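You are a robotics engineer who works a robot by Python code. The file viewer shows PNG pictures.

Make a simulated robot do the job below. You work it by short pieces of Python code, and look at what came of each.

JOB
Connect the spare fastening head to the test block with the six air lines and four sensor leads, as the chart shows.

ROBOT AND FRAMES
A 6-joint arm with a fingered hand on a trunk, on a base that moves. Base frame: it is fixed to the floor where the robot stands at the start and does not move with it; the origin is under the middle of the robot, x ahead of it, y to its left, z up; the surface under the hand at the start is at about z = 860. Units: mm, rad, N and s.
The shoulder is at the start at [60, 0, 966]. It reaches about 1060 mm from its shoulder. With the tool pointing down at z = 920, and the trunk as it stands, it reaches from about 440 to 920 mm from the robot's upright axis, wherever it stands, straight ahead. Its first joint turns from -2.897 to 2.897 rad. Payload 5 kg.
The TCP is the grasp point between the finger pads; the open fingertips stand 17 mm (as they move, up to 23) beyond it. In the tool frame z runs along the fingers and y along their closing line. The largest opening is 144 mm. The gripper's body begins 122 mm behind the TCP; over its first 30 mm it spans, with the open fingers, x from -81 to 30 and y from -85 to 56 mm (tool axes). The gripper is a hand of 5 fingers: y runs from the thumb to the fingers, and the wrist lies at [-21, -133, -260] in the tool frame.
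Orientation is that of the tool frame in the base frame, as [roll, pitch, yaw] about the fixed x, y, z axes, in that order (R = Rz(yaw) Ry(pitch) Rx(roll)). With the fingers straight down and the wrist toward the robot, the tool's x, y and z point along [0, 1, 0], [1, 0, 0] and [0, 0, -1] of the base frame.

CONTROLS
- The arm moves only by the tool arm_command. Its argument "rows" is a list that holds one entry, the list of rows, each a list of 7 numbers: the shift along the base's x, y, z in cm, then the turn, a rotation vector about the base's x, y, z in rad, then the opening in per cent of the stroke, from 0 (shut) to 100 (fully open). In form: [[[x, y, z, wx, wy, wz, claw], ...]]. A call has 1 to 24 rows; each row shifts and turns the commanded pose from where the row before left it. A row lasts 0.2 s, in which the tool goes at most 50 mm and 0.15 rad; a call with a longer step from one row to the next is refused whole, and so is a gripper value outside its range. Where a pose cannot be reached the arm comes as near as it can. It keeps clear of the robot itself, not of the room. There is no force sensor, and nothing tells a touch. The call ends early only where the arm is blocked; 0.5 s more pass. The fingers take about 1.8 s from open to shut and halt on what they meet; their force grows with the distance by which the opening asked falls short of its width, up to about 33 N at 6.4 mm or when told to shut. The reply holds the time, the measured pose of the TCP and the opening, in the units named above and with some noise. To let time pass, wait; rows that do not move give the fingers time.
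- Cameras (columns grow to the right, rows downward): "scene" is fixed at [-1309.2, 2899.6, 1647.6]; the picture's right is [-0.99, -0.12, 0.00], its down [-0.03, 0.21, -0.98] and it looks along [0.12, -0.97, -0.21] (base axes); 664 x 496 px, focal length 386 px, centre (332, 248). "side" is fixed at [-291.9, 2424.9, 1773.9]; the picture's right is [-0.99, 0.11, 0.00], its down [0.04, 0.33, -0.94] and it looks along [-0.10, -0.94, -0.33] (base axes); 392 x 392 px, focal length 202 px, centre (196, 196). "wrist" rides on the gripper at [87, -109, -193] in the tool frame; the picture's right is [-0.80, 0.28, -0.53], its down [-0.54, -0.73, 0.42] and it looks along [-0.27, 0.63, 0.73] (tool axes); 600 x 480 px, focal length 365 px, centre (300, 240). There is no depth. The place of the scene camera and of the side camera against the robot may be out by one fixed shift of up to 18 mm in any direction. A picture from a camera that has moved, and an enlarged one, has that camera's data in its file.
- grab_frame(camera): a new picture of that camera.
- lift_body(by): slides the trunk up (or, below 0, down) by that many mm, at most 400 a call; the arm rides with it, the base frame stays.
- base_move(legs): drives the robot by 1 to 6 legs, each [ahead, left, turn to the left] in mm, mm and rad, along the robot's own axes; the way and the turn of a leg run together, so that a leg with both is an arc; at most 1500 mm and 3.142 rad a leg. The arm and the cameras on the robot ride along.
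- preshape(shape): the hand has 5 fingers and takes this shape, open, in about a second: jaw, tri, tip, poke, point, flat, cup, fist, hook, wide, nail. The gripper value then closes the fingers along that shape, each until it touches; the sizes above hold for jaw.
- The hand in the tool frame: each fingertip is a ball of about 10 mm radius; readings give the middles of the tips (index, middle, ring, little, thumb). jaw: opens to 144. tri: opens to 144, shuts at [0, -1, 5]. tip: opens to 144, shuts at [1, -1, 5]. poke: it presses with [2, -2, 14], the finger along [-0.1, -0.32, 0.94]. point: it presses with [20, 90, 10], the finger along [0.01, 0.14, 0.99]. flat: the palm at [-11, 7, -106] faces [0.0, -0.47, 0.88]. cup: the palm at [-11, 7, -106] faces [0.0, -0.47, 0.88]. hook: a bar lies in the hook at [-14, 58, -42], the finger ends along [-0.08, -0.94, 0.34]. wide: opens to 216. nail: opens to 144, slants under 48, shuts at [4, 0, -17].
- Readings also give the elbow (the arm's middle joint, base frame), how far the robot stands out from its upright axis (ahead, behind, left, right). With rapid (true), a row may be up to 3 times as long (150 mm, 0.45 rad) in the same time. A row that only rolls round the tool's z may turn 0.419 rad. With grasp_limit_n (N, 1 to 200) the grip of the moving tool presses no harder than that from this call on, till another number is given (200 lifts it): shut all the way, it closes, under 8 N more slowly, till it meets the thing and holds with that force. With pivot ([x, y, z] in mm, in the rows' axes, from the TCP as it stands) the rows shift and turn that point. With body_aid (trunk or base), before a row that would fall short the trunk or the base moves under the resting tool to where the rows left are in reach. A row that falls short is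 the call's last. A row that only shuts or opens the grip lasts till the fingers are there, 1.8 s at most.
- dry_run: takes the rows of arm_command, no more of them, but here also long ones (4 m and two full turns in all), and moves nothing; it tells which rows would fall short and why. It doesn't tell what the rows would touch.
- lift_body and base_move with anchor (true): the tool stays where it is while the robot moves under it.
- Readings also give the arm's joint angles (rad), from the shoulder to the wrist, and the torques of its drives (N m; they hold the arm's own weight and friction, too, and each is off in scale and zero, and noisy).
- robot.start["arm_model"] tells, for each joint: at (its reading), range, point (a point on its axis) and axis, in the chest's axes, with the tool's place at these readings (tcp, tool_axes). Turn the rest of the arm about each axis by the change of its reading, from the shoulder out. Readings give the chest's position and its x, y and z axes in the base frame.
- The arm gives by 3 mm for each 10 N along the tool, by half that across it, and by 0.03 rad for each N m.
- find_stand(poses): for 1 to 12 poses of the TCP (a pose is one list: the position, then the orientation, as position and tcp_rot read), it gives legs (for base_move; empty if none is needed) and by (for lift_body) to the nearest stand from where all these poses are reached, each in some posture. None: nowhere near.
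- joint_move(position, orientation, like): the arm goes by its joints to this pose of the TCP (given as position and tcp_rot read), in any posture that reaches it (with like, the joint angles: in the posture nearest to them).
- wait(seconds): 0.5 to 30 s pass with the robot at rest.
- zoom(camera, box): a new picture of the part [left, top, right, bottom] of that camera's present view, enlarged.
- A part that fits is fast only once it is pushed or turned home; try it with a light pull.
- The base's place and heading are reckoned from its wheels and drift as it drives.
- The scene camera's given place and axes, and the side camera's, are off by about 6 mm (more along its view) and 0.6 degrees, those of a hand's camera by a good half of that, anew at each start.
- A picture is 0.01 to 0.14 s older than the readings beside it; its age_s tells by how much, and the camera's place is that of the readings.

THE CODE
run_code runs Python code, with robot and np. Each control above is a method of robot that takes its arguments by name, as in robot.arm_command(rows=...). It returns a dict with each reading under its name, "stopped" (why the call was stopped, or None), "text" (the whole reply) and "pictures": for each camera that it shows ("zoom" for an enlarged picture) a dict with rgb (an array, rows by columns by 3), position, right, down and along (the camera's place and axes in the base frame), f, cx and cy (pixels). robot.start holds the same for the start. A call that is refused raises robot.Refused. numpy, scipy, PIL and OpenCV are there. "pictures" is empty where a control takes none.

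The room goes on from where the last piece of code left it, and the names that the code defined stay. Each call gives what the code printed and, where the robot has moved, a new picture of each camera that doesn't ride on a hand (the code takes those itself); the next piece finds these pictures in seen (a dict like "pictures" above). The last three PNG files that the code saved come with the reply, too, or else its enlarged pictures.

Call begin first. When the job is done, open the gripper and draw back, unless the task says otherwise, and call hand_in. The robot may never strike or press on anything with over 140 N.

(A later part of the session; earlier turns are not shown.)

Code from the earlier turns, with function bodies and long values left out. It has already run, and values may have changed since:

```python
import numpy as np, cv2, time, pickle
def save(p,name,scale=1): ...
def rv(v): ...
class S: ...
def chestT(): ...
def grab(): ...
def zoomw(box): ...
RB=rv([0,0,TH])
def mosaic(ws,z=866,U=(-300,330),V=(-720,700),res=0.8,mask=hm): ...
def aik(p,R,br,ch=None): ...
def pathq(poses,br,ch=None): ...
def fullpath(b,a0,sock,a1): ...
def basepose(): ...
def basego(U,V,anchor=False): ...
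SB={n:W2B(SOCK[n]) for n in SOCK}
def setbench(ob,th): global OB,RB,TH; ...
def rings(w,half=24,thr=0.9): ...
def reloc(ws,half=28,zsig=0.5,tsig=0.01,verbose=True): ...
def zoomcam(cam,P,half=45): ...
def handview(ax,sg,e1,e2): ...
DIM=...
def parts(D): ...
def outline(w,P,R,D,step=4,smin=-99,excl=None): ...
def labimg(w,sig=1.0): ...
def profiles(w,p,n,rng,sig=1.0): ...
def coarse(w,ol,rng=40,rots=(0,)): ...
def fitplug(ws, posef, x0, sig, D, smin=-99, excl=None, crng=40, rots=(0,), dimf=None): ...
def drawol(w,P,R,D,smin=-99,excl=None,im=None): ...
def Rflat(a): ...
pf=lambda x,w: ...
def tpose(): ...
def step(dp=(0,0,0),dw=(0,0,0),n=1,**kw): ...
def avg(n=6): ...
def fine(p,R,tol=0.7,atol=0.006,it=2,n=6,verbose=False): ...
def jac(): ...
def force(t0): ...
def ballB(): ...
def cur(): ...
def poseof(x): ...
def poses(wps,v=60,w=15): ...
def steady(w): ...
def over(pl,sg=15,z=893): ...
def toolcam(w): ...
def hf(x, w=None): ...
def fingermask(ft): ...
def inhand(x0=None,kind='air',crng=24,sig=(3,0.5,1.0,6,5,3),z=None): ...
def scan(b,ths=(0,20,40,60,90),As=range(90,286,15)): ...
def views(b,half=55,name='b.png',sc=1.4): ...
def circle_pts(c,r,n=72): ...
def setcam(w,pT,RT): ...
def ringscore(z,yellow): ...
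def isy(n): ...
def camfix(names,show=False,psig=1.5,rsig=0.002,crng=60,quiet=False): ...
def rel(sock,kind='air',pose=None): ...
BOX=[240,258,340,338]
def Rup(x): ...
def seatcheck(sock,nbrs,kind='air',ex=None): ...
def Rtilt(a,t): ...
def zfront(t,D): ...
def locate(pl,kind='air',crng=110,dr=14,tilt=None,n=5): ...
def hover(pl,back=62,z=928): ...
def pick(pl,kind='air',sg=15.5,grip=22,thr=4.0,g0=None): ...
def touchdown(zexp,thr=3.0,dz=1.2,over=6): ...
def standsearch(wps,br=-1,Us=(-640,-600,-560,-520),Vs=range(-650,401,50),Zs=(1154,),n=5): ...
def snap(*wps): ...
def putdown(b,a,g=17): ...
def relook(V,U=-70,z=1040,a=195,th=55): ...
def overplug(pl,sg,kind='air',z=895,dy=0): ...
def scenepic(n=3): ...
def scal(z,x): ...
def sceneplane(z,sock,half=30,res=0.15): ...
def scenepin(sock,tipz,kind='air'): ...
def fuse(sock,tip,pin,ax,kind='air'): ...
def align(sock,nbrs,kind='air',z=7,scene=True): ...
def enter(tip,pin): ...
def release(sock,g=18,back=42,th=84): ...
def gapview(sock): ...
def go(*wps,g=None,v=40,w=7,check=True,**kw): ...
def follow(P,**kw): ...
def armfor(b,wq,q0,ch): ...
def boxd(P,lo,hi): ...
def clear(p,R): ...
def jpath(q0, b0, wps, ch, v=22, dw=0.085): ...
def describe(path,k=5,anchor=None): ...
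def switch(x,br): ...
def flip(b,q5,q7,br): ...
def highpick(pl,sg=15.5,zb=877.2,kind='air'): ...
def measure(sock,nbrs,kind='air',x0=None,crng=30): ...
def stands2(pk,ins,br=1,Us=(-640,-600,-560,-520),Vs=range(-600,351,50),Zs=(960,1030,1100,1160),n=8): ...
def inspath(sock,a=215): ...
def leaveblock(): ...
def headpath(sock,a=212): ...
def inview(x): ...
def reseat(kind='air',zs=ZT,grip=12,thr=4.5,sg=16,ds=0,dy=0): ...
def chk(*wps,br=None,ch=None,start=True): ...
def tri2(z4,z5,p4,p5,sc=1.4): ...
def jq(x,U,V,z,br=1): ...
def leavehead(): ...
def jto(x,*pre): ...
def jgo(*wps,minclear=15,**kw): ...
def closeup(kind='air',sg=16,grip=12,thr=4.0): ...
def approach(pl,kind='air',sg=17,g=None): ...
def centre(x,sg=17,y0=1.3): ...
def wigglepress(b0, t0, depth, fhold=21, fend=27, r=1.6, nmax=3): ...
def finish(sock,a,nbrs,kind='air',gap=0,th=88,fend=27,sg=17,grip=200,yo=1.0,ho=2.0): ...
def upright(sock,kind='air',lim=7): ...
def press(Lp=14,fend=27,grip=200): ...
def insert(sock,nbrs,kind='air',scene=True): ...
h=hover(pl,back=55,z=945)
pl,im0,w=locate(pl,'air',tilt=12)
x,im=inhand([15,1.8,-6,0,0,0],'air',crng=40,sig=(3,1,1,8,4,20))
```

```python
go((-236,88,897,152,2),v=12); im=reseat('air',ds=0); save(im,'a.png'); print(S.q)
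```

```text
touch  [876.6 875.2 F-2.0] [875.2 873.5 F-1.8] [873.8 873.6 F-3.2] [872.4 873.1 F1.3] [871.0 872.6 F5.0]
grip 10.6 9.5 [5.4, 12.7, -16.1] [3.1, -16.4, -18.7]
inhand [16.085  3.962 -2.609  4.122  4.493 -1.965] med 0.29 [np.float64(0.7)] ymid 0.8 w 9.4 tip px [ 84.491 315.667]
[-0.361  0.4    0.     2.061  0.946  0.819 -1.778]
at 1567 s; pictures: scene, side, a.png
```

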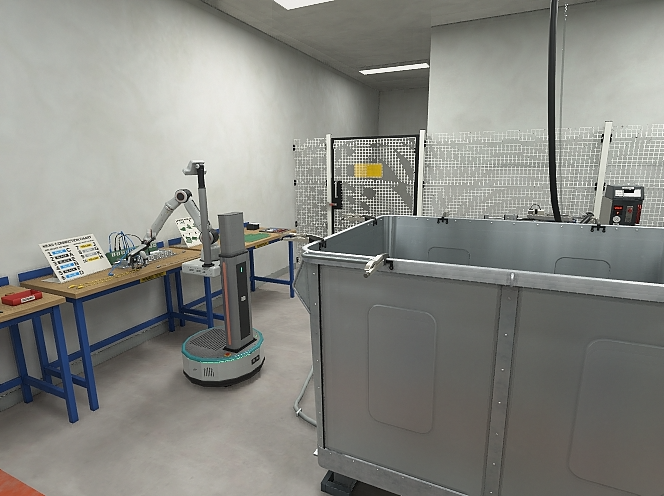

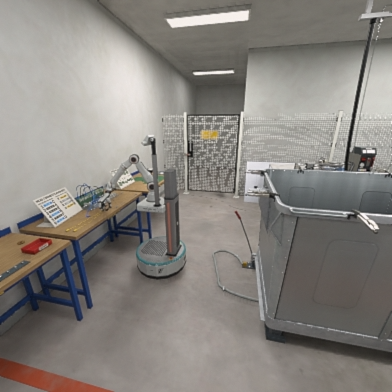

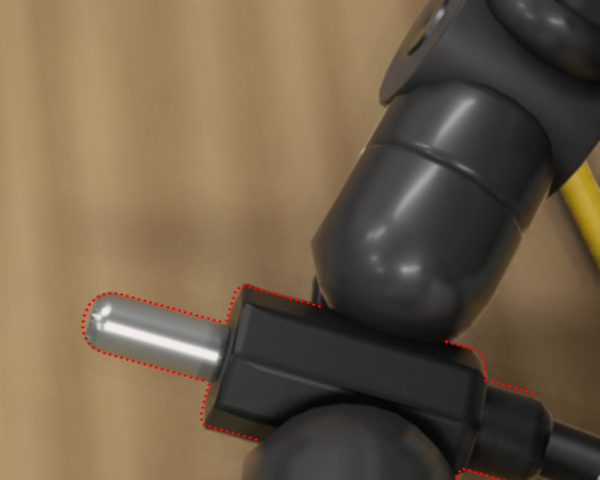

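```python
go((-225,55,1000,145,-5),(-190,0,1120,125,-18),v=22,w=6)
jgo((-150,-80,1255,0.6,0.7,0.3))
basego(-645,-260); print(cur(),S.q)
q1=aik(*poseof(np.array((170,-208,1105,218,80),float)),1); print(q1)
wps=[(-10,-140,1305,0.6,0.8,1.1),(100,-175,1280,0.65,1.1,1.9),(172,-215,1175,0.65,1.55,2.45),(170,-208,1105,*q1[4:])]
describe(jpath(S.q,ballB(),wps,chestT()),6,'F')
jgo(*wps[:2]); z4,z5=views((60,-140,1130),50,'a.png')
jgo(*wps[2:]); avg(3)
w=steady(grab()); reloc([w]); x,im=inhand(S.hx,'air',crng=40,sig=(3,1,1,15,6,20)); save(np.hstack([w['rgb'],im]),'c.png')
z4,z5=views((100,-140,1060),45)
```

```text
base (array([-643.819, -256.679]), np.float64(-0.011841913083865618))
[ -86.536 -101.134 1254.184   64.04   -37.026] [-0.017 -0.387  0.     2.185  0.611  0.702  0.284]
[0.243 0.861 0.    0.949 0.566 1.859 2.641]
[ -79. -105. 1259.] pin [0.56 0.56 0.61] y [ 0.83 -0.45 -0.34] q [-0.01 -0.37  2.17  0.61  0.71  0.37] head 292 L 328
[ -33. -128. 1290.] pin [0.8  0.13 0.59] y [ 0.58 -0.46 -0.67] q [ 0.03 -0.29  2.06  0.6   0.77  0.86] head 302 L 345
[  23. -151. 1297.] pin [ 0.9  -0.31  0.3 ] y [ 0.24 -0.23 -0.94] q [ 0.07 -0.14  1.9   0.62  0.89  1.34] wall 294 L 352
[  89. -172. 1282.] pin [ 0.8  -0.56 -0.21] y [-0.12  0.19 -0.97] q [0.11 0.08 1.68 0.64 1.07 1.82] wall 234 L 353
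[ 151. -204. 1205.] pin [ 0.4  -0.43 -0.81] y [-0.47  0.66 -0.58] q [0.2  0.44 1.35 0.65 1.42 2.29] wall 154 L 311
[ 170. -208. 1105.] pin [-0.14 -0.11 -0.98] y [-0.62  0.79 -0.  ] q [0.24 0.86 0.95 0.57 1.86 2.64] wall 126 L 249
[ 170. -208. 1105.] pin [-0.14 -0.11 -0.98] y [-0.62  0.79 -0.  ] q [0.24 0.86 0.95 0.57 1.86 2.64] wall 126 L 249
reloc ['5', '6'] shift [ 0.81  -1.162  0.905] dth 0.0007 rms px 0.09
inhand [16.464  3.376 -6.148  0.331  2.307 -2.137] med 0.17 [np.float64(0.84)] ymid 1.0 w 3.7 tip px [ 81.04  315.918]
at 1584 s; pictures: scene, side, a.png, c.png, b.png
```

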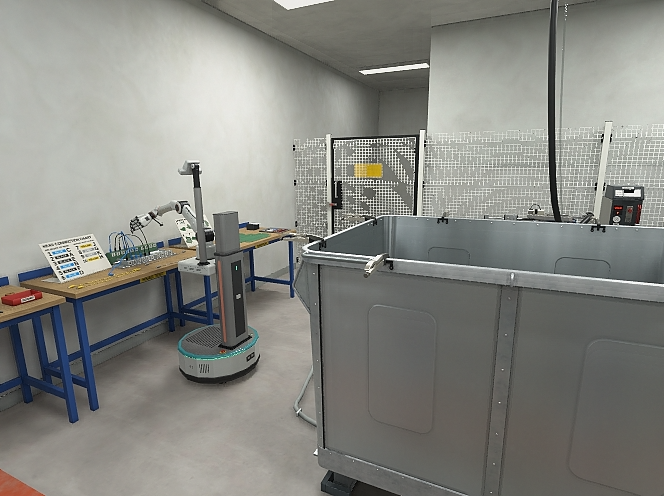

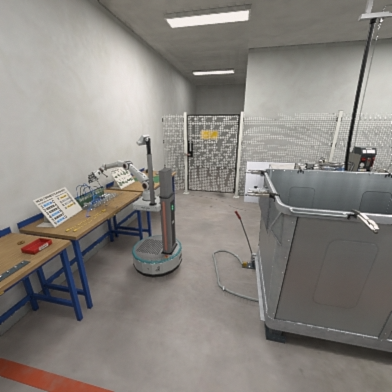

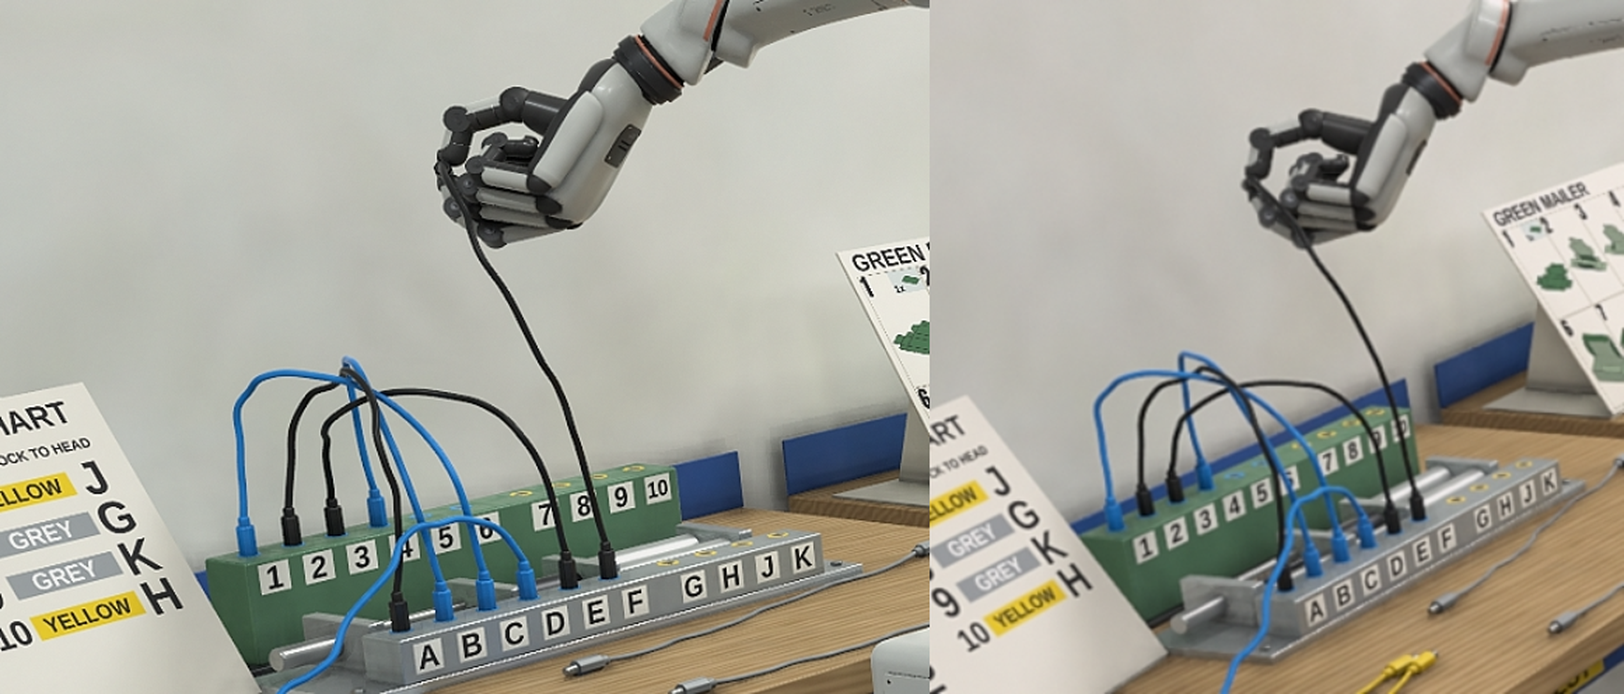

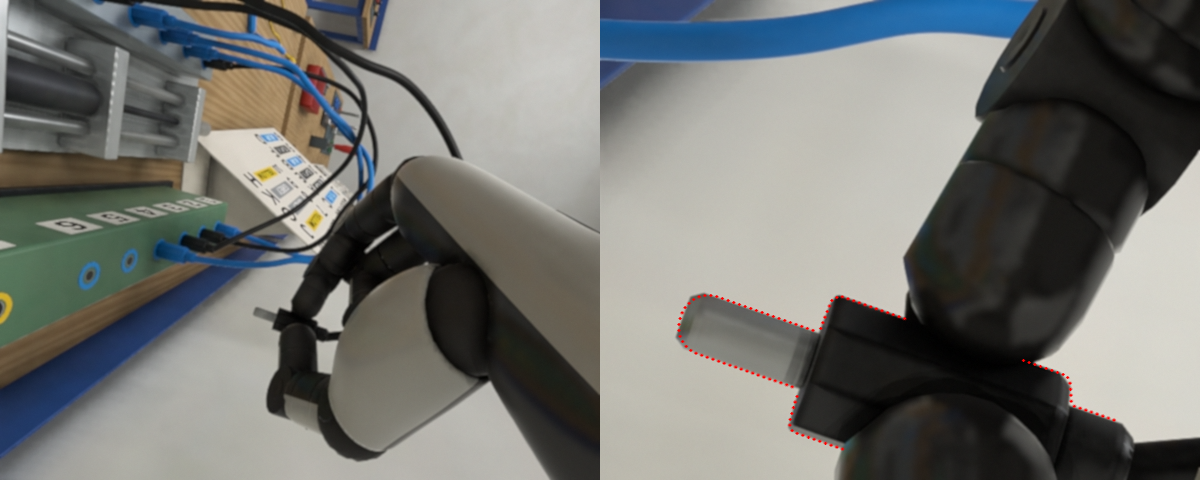

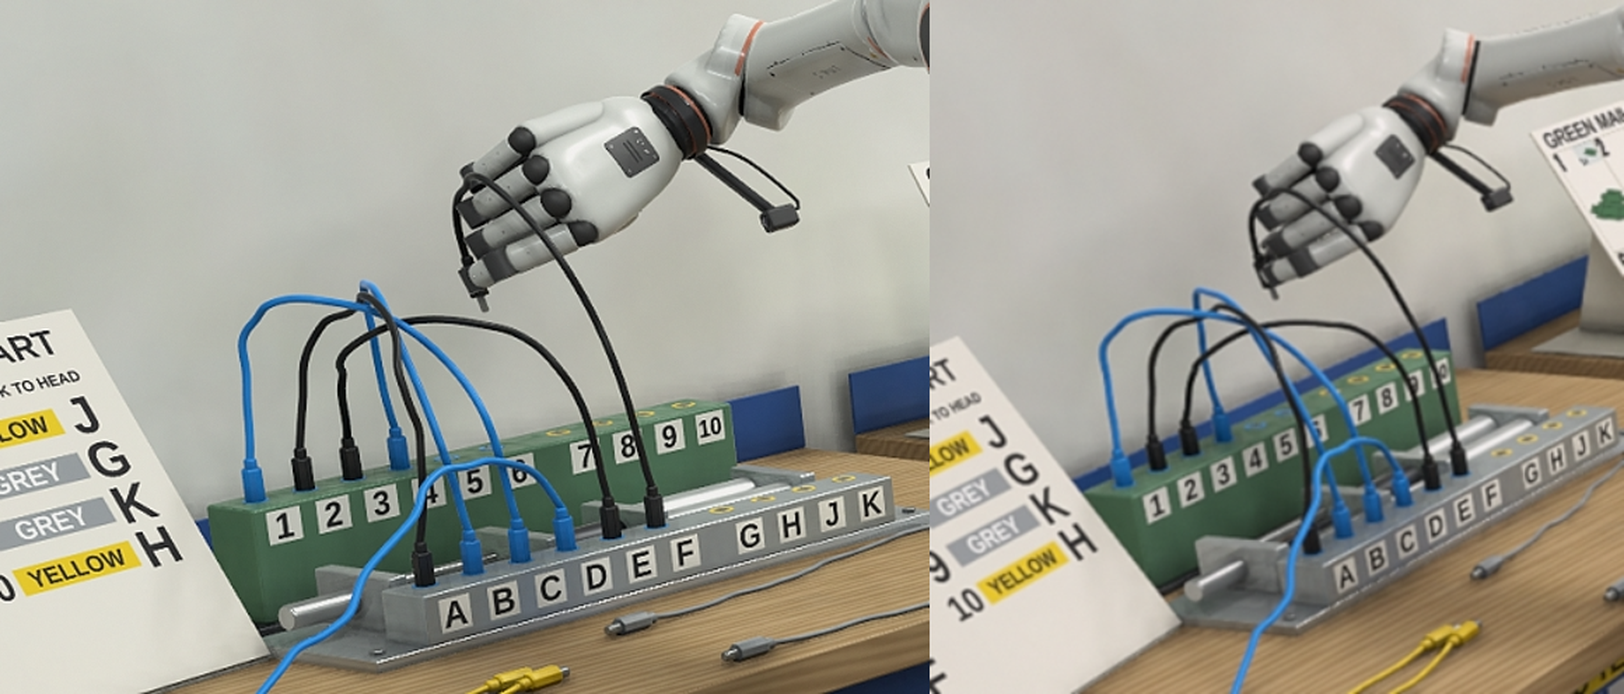

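```python
s=SB['5']; go((s[0]-5,s[1]-25,s[2]+90,216,88),(s[0]-5,s[1]-3,s[2]+68,215,90),v=15)
ok=insert('5',['5','6','7'],'air'); print(ok)
z4,z5=views((100,-140,1030),45)
```

```text
inhand [16.63   2.862 -7.366 -0.468  2.492 -7.773] med 0.54 [np.float64(0.86)] ymid 1.0 w 3.4 tip px [ 79.924 315.796]
camfix [('5', np.float32(0.88)), ('6', np.float32(0.85)), ('7', np.float32(0.86))] cam shift [-0.402 -1.073  1.015] rot [ 0.3   -0.64  -2.046] med 0.27 bias 1.13
tip rel [ 1.787 -3.294 38.319] pinch axis pt [ 1.461 -1.899 68.916] tilt 2.7 axis [ 0.011 -0.046 -0.999]
tip rel [ 1.787 -3.294 38.319] pinch axis pt [ 1.461 -1.899 68.916] tilt 2.7 axis [ 0.011 -0.046 -0.999]
inhand [16.628  2.864 -7.357 -0.504  2.495 -7.99 ] med 0.51 [np.float64(0.85)] ymid 1.0 w 3.4 tip px [ 79.953 315.749]
camfix [('5', np.float32(0.89)), ('6', np.float32(0.89)), ('7', np.float32(0.89))] cam shift [-0.837 -2.185  0.349] rot [ 0.964 -0.495 -2.001] med 0.27 bias 1.14
tip rel [ 2.147 -3.124 37.456] pinch axis pt [ 2.119 -3.188 68.085] tilt 0.1 axis [ 0.001  0.002 -1.   ]
tip rel [ 2.147 -3.124 37.456] pinch axis pt [ 2.119 -3.188 68.085] tilt 0.1 axis [ 0.001  0.002 -1.   ]
inhand [16.629  2.778 -7.448 -0.602  2.38  -8.422] med 0.52 [np.float64(0.86)] ymid 1.0 w 3.4 tip px [ 80.263 315.087]
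camfix [('5', np.float32(0.67)), ('6', np.float32(0.76)), ('7', np.float32(0.82))] cam shift [ 0.145 -2.393  0.387] rot [ 0.969  0.787 -0.724] med 0.48 bias 0.92
tip rel [-0.415  0.067  7.13 ] pinch axis pt [-0.309 -0.044 37.759] tilt 0.3 axis [-0.003  0.004 -1.   ]
scene: pin at 2.25 mm (score 31) along [-0.594 -0.804]
  range correction -2.1
inhand [16.625  2.787 -7.435 -0.619  2.387 -8.088] med 0.51 [np.float64(0.86)] ymid 1.0 w 3.4 tip px [ 80.283 315.114]
camfix [('5', np.float32(0.64)), ('6', np.float32(0.73)), ('7', np.float32(0.82))] cam shift [ 0.293 -0.969  0.307] rot [ 0.932  0.802 -2.356] med 0.47 bias 0.98
tip rel [0.634 0.795 6.095] pinch axis pt [ 0.746  0.694 36.72 ] tilt 0.3 axis [-0.004  0.003 -1.   ]
scene: pin at 1.05 mm (score 24) along [-0.594 -0.804]
  range correction -2.1
fused tip [-0.377 -1.024  6.095]
enter  [-0.8 F0.1] [-3.4 F1.9] [-4.4 F2.9] [-4.9 F5.2] [-7.6 F2.3] w 3.7 ok True
wiggle  [-8.4 F6] [-9.8 F9] [-9.7 F12] [-10.9 F13] [-14.2 F12] [-16.1 F13] [-16.3 F18] [-16.4 F22] W (-16.8 -4,-4,22) (-16.8 -4,-6,20) (-16.7 -9,-4,21) (-16.8 -7,-1,21) (-16.7 -7,-4,21) [-16.8 F23] [-17.9 F25] [-18.5 F27] [-19.3 F28]
w 3.0
True
at 1623 s; pictures: scene, side, a.png, c.png, b.png
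```

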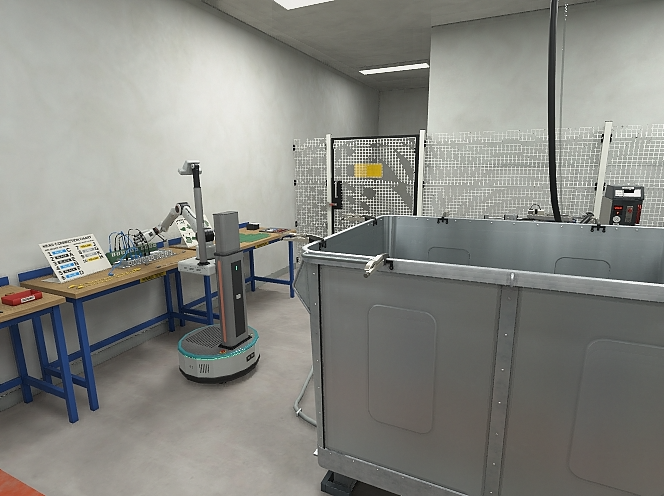

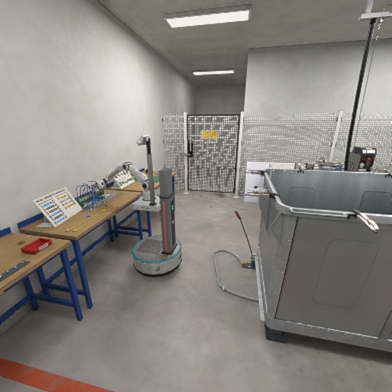

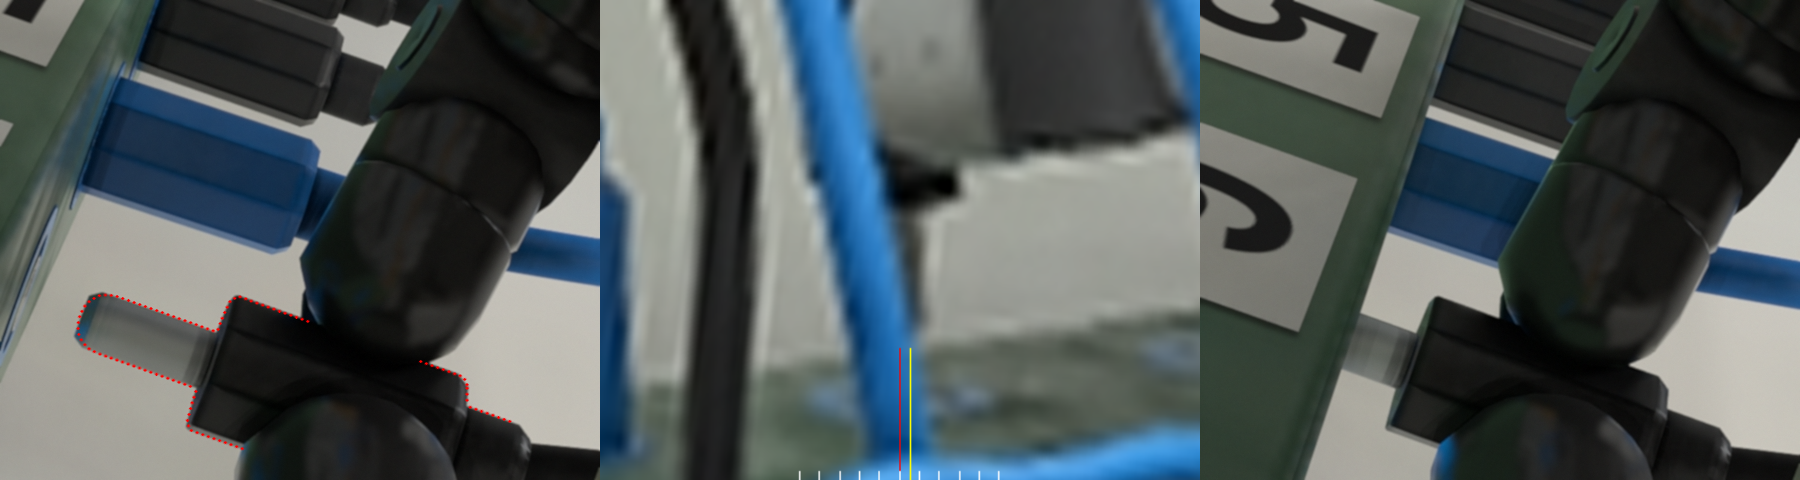

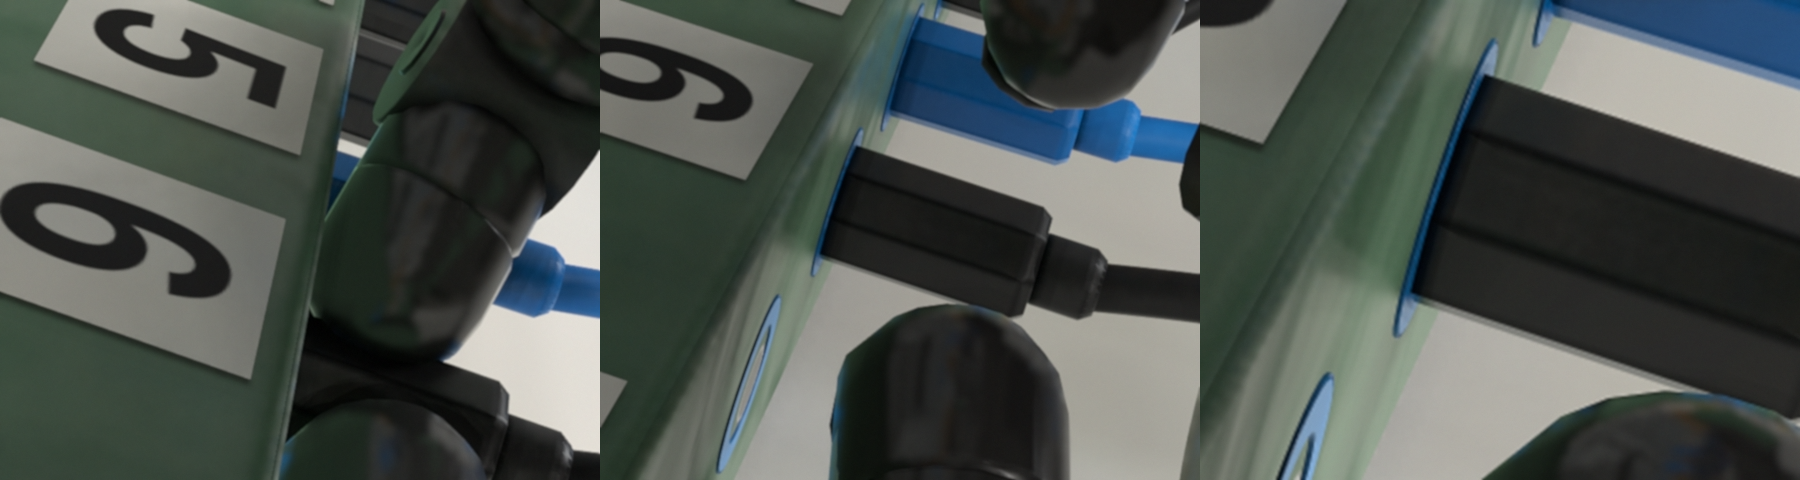

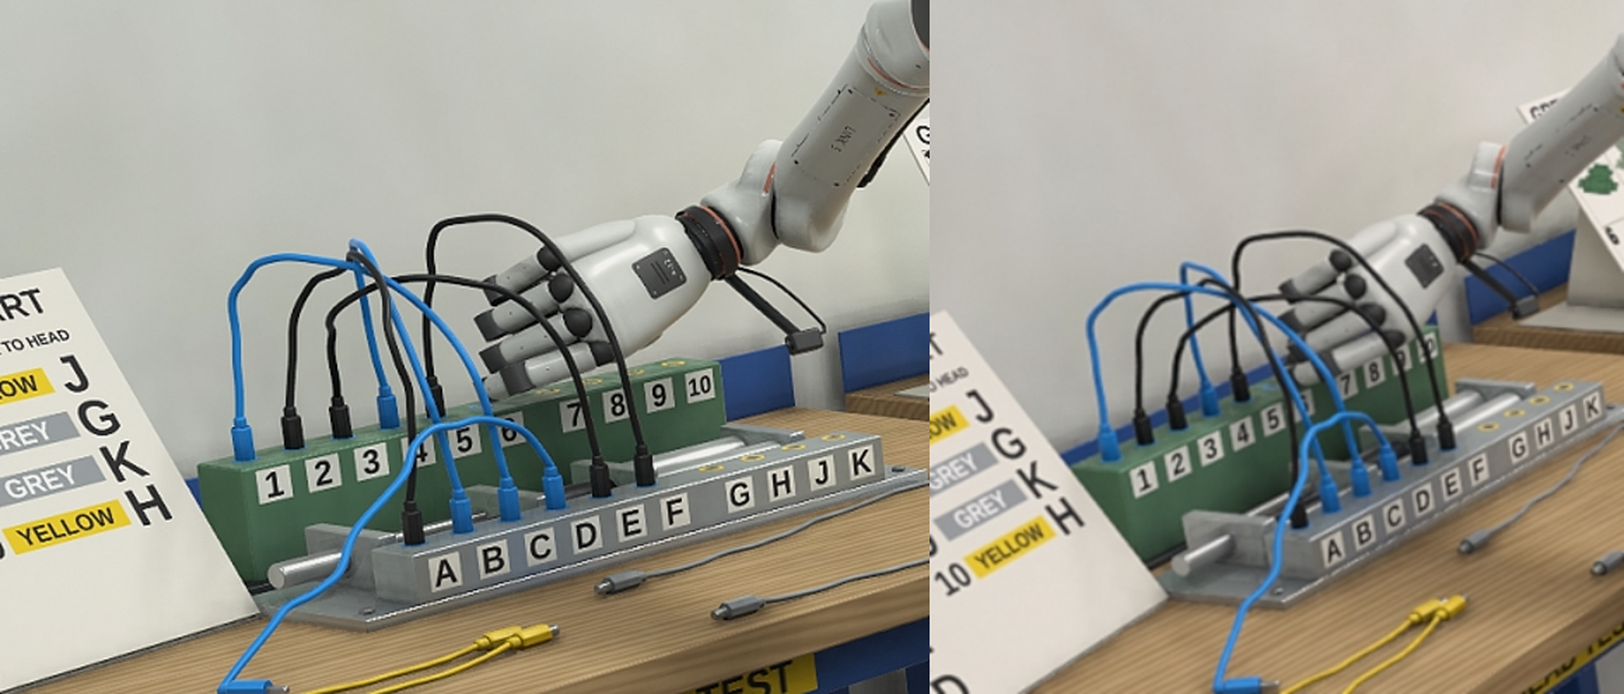

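```python
leaveblock()
pl=[-126,218,867.4,205]; h=hover(pl,back=55,z=940); print(clear(*poseof(np.array(h,float))),clear(*poseof(np.array((-111,225,872,205,0.)))))
jto((-130,230,1060,190,0),(0,-320,1290,0.5,1.0,1.2),(-90,-170,1300,0.5,0.8,-0.2),(-150,100,1230,0.4,1.0,-1.0))
go(h); pl,im0,w=locate(pl,'air',tilt=0); save(np.hstack([w['rgb'],im0]),'a.png'); views((-120,220,900),25); print(S.q)
```

```text
{'chart': np.float64(98.93539946306373), 'block': np.float64(194.902814940758), 'head': np.float64(120.88795782309035), 'table': np.float64(67.79513302334851), 'wall': np.float64(198.8793388176748)} {'chart': np.float64(94.43085984350108), 'block': np.float64(153.82350109980487), 'head': np.float64(110.85369064450252), 'table': np.float64(-0.20486697665148768), 'wall': np.float64(233.72626710469063)}
Traceback (most recent call last):
  File "code157", line 4, in <module>
    go(h); pl,im0,w=locate(pl,'air',tilt=0); save(np.hstack([w['rgb'],im0]),'a.png'); views((-120,220,900),25); print(S.q)
    ~~^^^
  File "code71", line 10, in go
    assert m>-0.05 and min(margin(q) for q in Q)>0.02 and np.abs(Q[0]-S.q).max()<1,('path',m,None if Q is None else Q[:,JI])
           ^^^^^^^^^^^^^^^^^^^^^^^^^^^^^^^^^^^^^^^^^^^^^^^^^^^^^^^^^^^^^^^^^^^^^^^
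AssertionError: ('path', -1, None)
at 1641 s; pictures: scene, side
```

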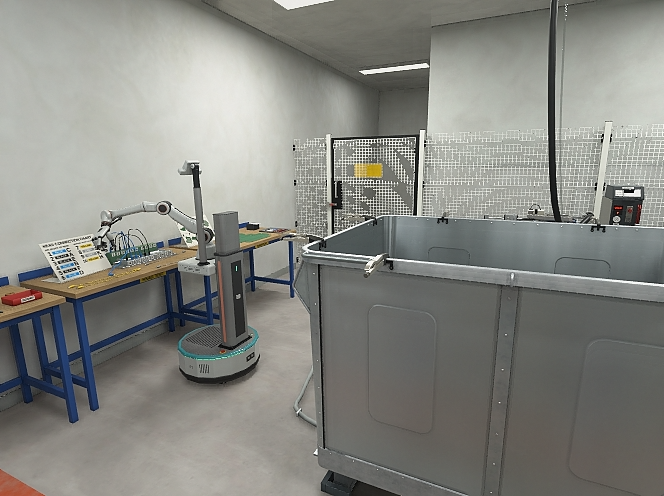

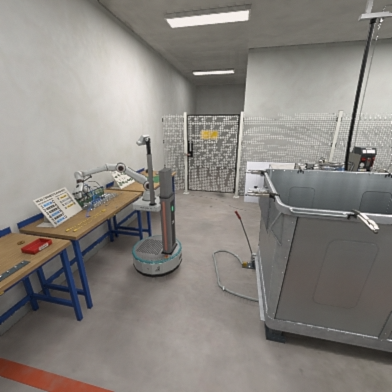

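```python
for U,V in [(-600,-130),(-600,-200),(-620,-100)]: print(jq(h,U,V,1104),jq(inspath('6')[0],U,V,1104),jq(inspath('6')[2],U,V,1104))
basego(-595,-170,anchor=True)
go(h); pl,im0,w=locate(pl,'air',tilt=0); save(np.hstack([w['rgb'],im0]),'a.png'); views((-120,220,900),25); print(S.q)
```

```text
(array([-0.45,  0.88,  1.14,  0.09,  1.8 , -2.18]), np.float64(0.82)) (array([0.5 , 0.89, 0.92, 0.38, 2.11, 2.43]), np.float64(0.58)) (array([0.47, 1.03, 1.07, 0.61, 1.93, 2.18]), np.float64(0.83))
(array([-0.54,  1.  ,  0.92,  0.1 ,  1.83, -2.07]), np.float64(0.89)) (array([0.41, 0.78, 1.12, 0.5 , 1.94, 2.48]), np.float64(0.52)) (array([0.37, 0.94, 1.24, 0.73, 1.79, 2.19]), np.float64(0.81))
(array([-0.4 ,  0.9 ,  1.1 ,  0.04,  1.85, -2.24]), np.float64(0.77)) (array([0.53, 1.06, 0.62, 0.32, 2.23, 2.46]), np.float64(0.54)) (array([0.49, 1.15, 0.85, 0.56, 2.01, 2.23]), np.float64(0.78))
base (array([-590.51 , -173.951]), np.float64(-0.011524731010830847))
plug [-126.064  221.145  867.341  203.898    7.665] med 0.49 [np.float64(0.47)]
[-0.518  0.904  0.     1.082  0.119  1.778 -2.112]
at 1646 s; pictures: scene, side, a.png, b.png
```

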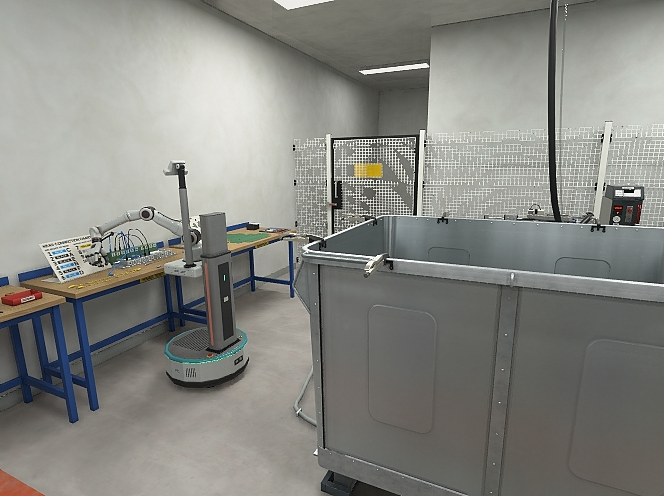

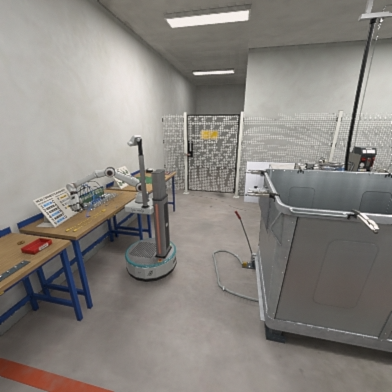

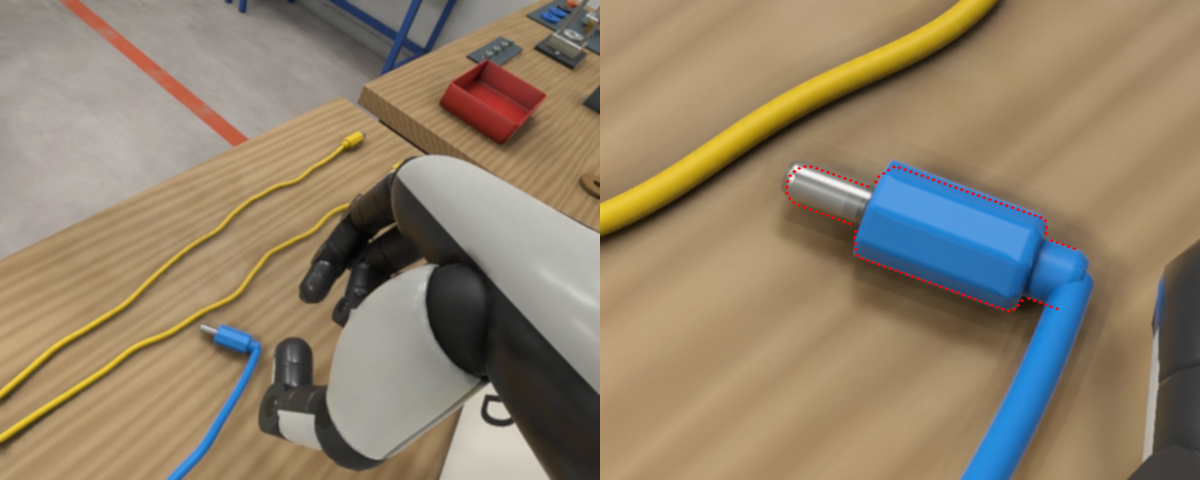

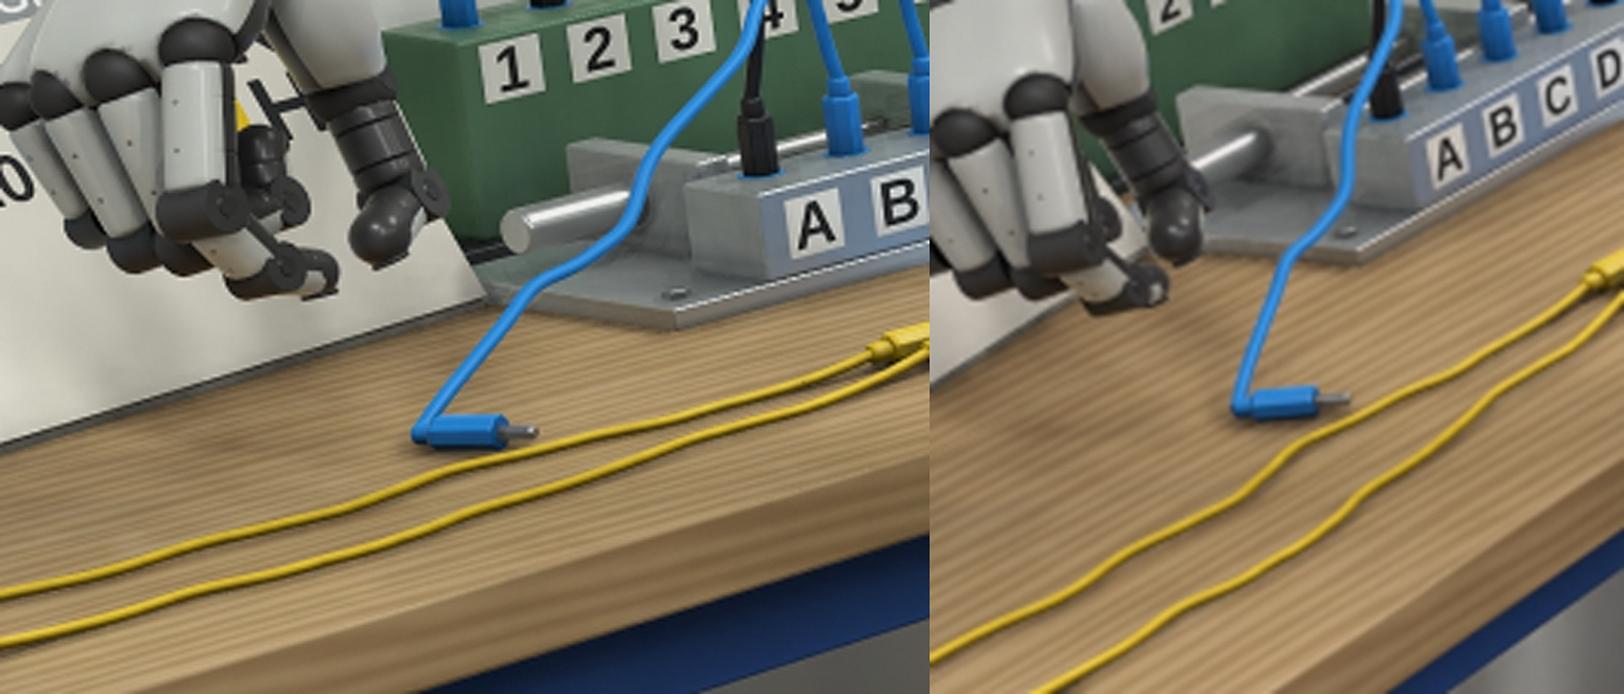

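```python
pl,im0,w=locate(pl,'air'); d=np.array([np.cos(np.radians(pl[3])),np.sin(np.radians(pl[3]))])
S.g=15; go((*(pl[:2]-55*d),950,pl[3],0),(*(pl[:2]-4*d),945,pl[3],0),(*(pl[:2]-6*d),908,pl[3],0),v=20)
x,im=approach(pl,sg=15,g=15); centre(x,16.5); im2=closeup(sg=16.5); save(np.hstack([im[:,600:],im2]),'a.png'); print(S.q)
```

```text
plug [-126.9    221.925  867.4    205.29     0.   ] med 0.53 [np.float64(0.58)]
over [-0.037 -0.883  0.829]
inhand [ 15.648   2.421 -17.661   0.767   1.429  -4.284] med 0.74 [np.float64(0.6)] ymid 0.5 w 19.8 tip px [ 77.859 356.851]
touch  [874.3 874.8 F0.2] [872.9 874.9 F-0.2] [871.5 872.8 F-0.3] [870.1 872.8 F4.0]
grip 10.1 9.2
inhand [16.371  4.168 -5.373  0.781  7.452  1.14 ] med 0.39 [np.float64(0.65)] ymid 2.0 w 6.1 tip px [ 76.337 330.889]
[-0.525  0.843  0.     1.299  0.208  1.609 -2.133]
at 1667 s; pictures: scene, side, a.png
```

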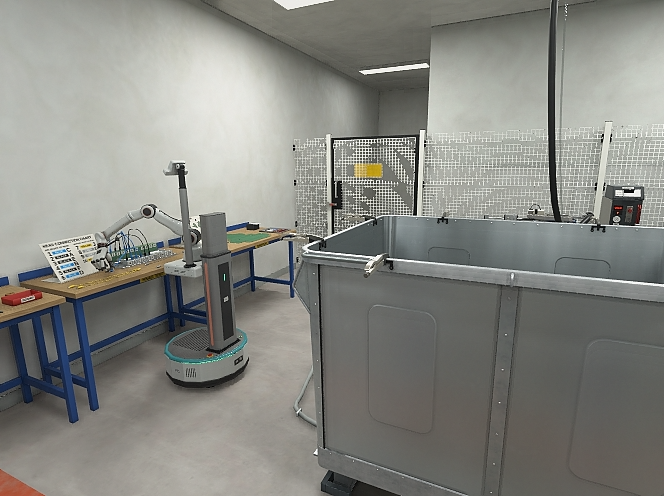

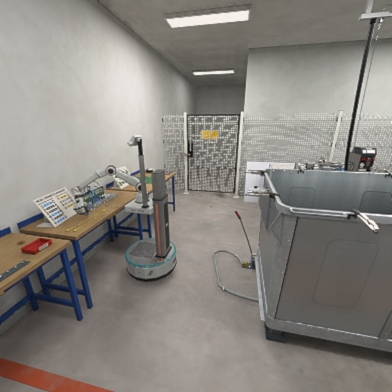

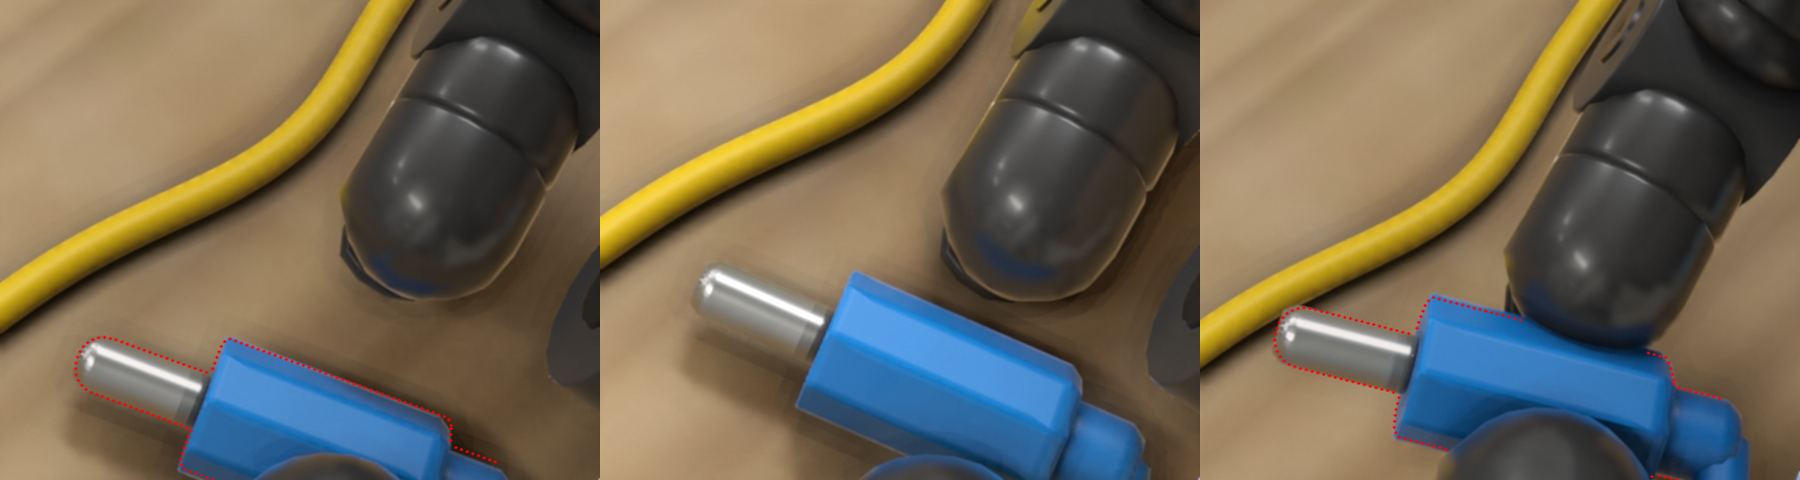

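```python
go((-120,200,980,180,0),(-100,150,1090,135,-15),v=22,w=6); print(S.q)
q1=aik(*poseof(np.array((170,-252,1105,218,80),float)),1); print(q1)
wps=[(-50,50,1260,0.6,0.7,0.3),(20,-70,1320,0.6,0.85,1.1),(110,-185,1300,0.6,1.2,1.8),(175,-262,1190,0.55,1.65,2.3),(170,-252,1105,*q1[4:])]
describe(jpath(S.q,ballB(),wps,chestT()),6,'D')
jgo(*wps[:3]); z4,z5=views((60,-140,1130),50,'a.png')
jgo(*wps[3:]); avg(3)
w=steady(grab()); reloc([w]); x,im=inhand(S.hx,'air',crng=40,sig=(3,1,1,15,6,20)); save(np.hstack([w['rgb'],im]),'c.png')
z4,z5=views((100,-170,1060),45)
```

```text
[-0.255  0.155  0.     1.944  0.724  1.134 -1.236]
[0.441 0.857 0.    0.954 0.384 2.11  2.426]
[ -97.  145. 1102.] pin [-0.64  0.72  0.27] y [ 0.74  0.67 -0.01] q [-0.25  0.13  1.95  0.72  1.11 -1.16] head 177 L 310
[ -81.  114. 1155.] pin [-0.28  0.89  0.35] y [ 0.93  0.34 -0.11] q [-0.21 -0.05  2.02  0.68  0.97 -0.67] head 215 L 310
[ -66.   82. 1207.] pin [0.1  0.88 0.46] y [ 0.98 -0.01 -0.19] q [-0.17 -0.21  2.09  0.64  0.84 -0.19] head 254 L 323
[ -50.   50. 1260.] pin [0.42 0.69 0.59] y [ 0.91 -0.31 -0.28] q [-0.15 -0.35  2.14  0.6   0.7   0.3 ] head 290 L 348
[  -8.  -22. 1296.] pin [0.76 0.22 0.62] y [ 0.64 -0.44 -0.63] q [ 0.   -0.34  2.09  0.6   0.79  0.78] head 304 L 353
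[  40.  -96. 1316.] pin [ 0.88 -0.29  0.37] y [ 0.29 -0.28 -0.92] q [ 0.14 -0.24  1.97  0.6   0.93  1.26] wall 274 L 365
[ 100. -172. 1302.] pin [ 0.77 -0.61 -0.16] y [-0.08  0.15 -0.98] q [ 0.27 -0.02  1.75  0.6   1.16  1.72] wall 223 L 371
[ 156. -240. 1221.] pin [ 0.4  -0.51 -0.76] y [-0.41  0.65 -0.64] q [0.39 0.35 1.43 0.56 1.52 2.16] wall 153 L 343
[ 172. -255. 1133.] pin [-0.01 -0.2  -0.98] y [-0.58  0.8  -0.16] q [0.44 0.73 1.08 0.44 1.96 2.38] wall 126 L 297
[ 170. -252. 1105.] pin [-0.14 -0.11 -0.98] y [-0.62  0.79 -0.  ] q [0.44 0.86 0.95 0.38 2.11 2.43] wall 125 L 278
reloc ['6', '7'] shift [-0.088  1.213 -0.049] dth 0.0003 rms px 0.15
inhand [16.949  3.474 -6.408 -0.703  4.175 -7.702] med 0.53 [np.float64(0.89)] ymid 1.5 w 4.4 tip px [ 74.848 318.893]
at 1684 s; pictures: scene, side, a.png, c.png, b.png
```

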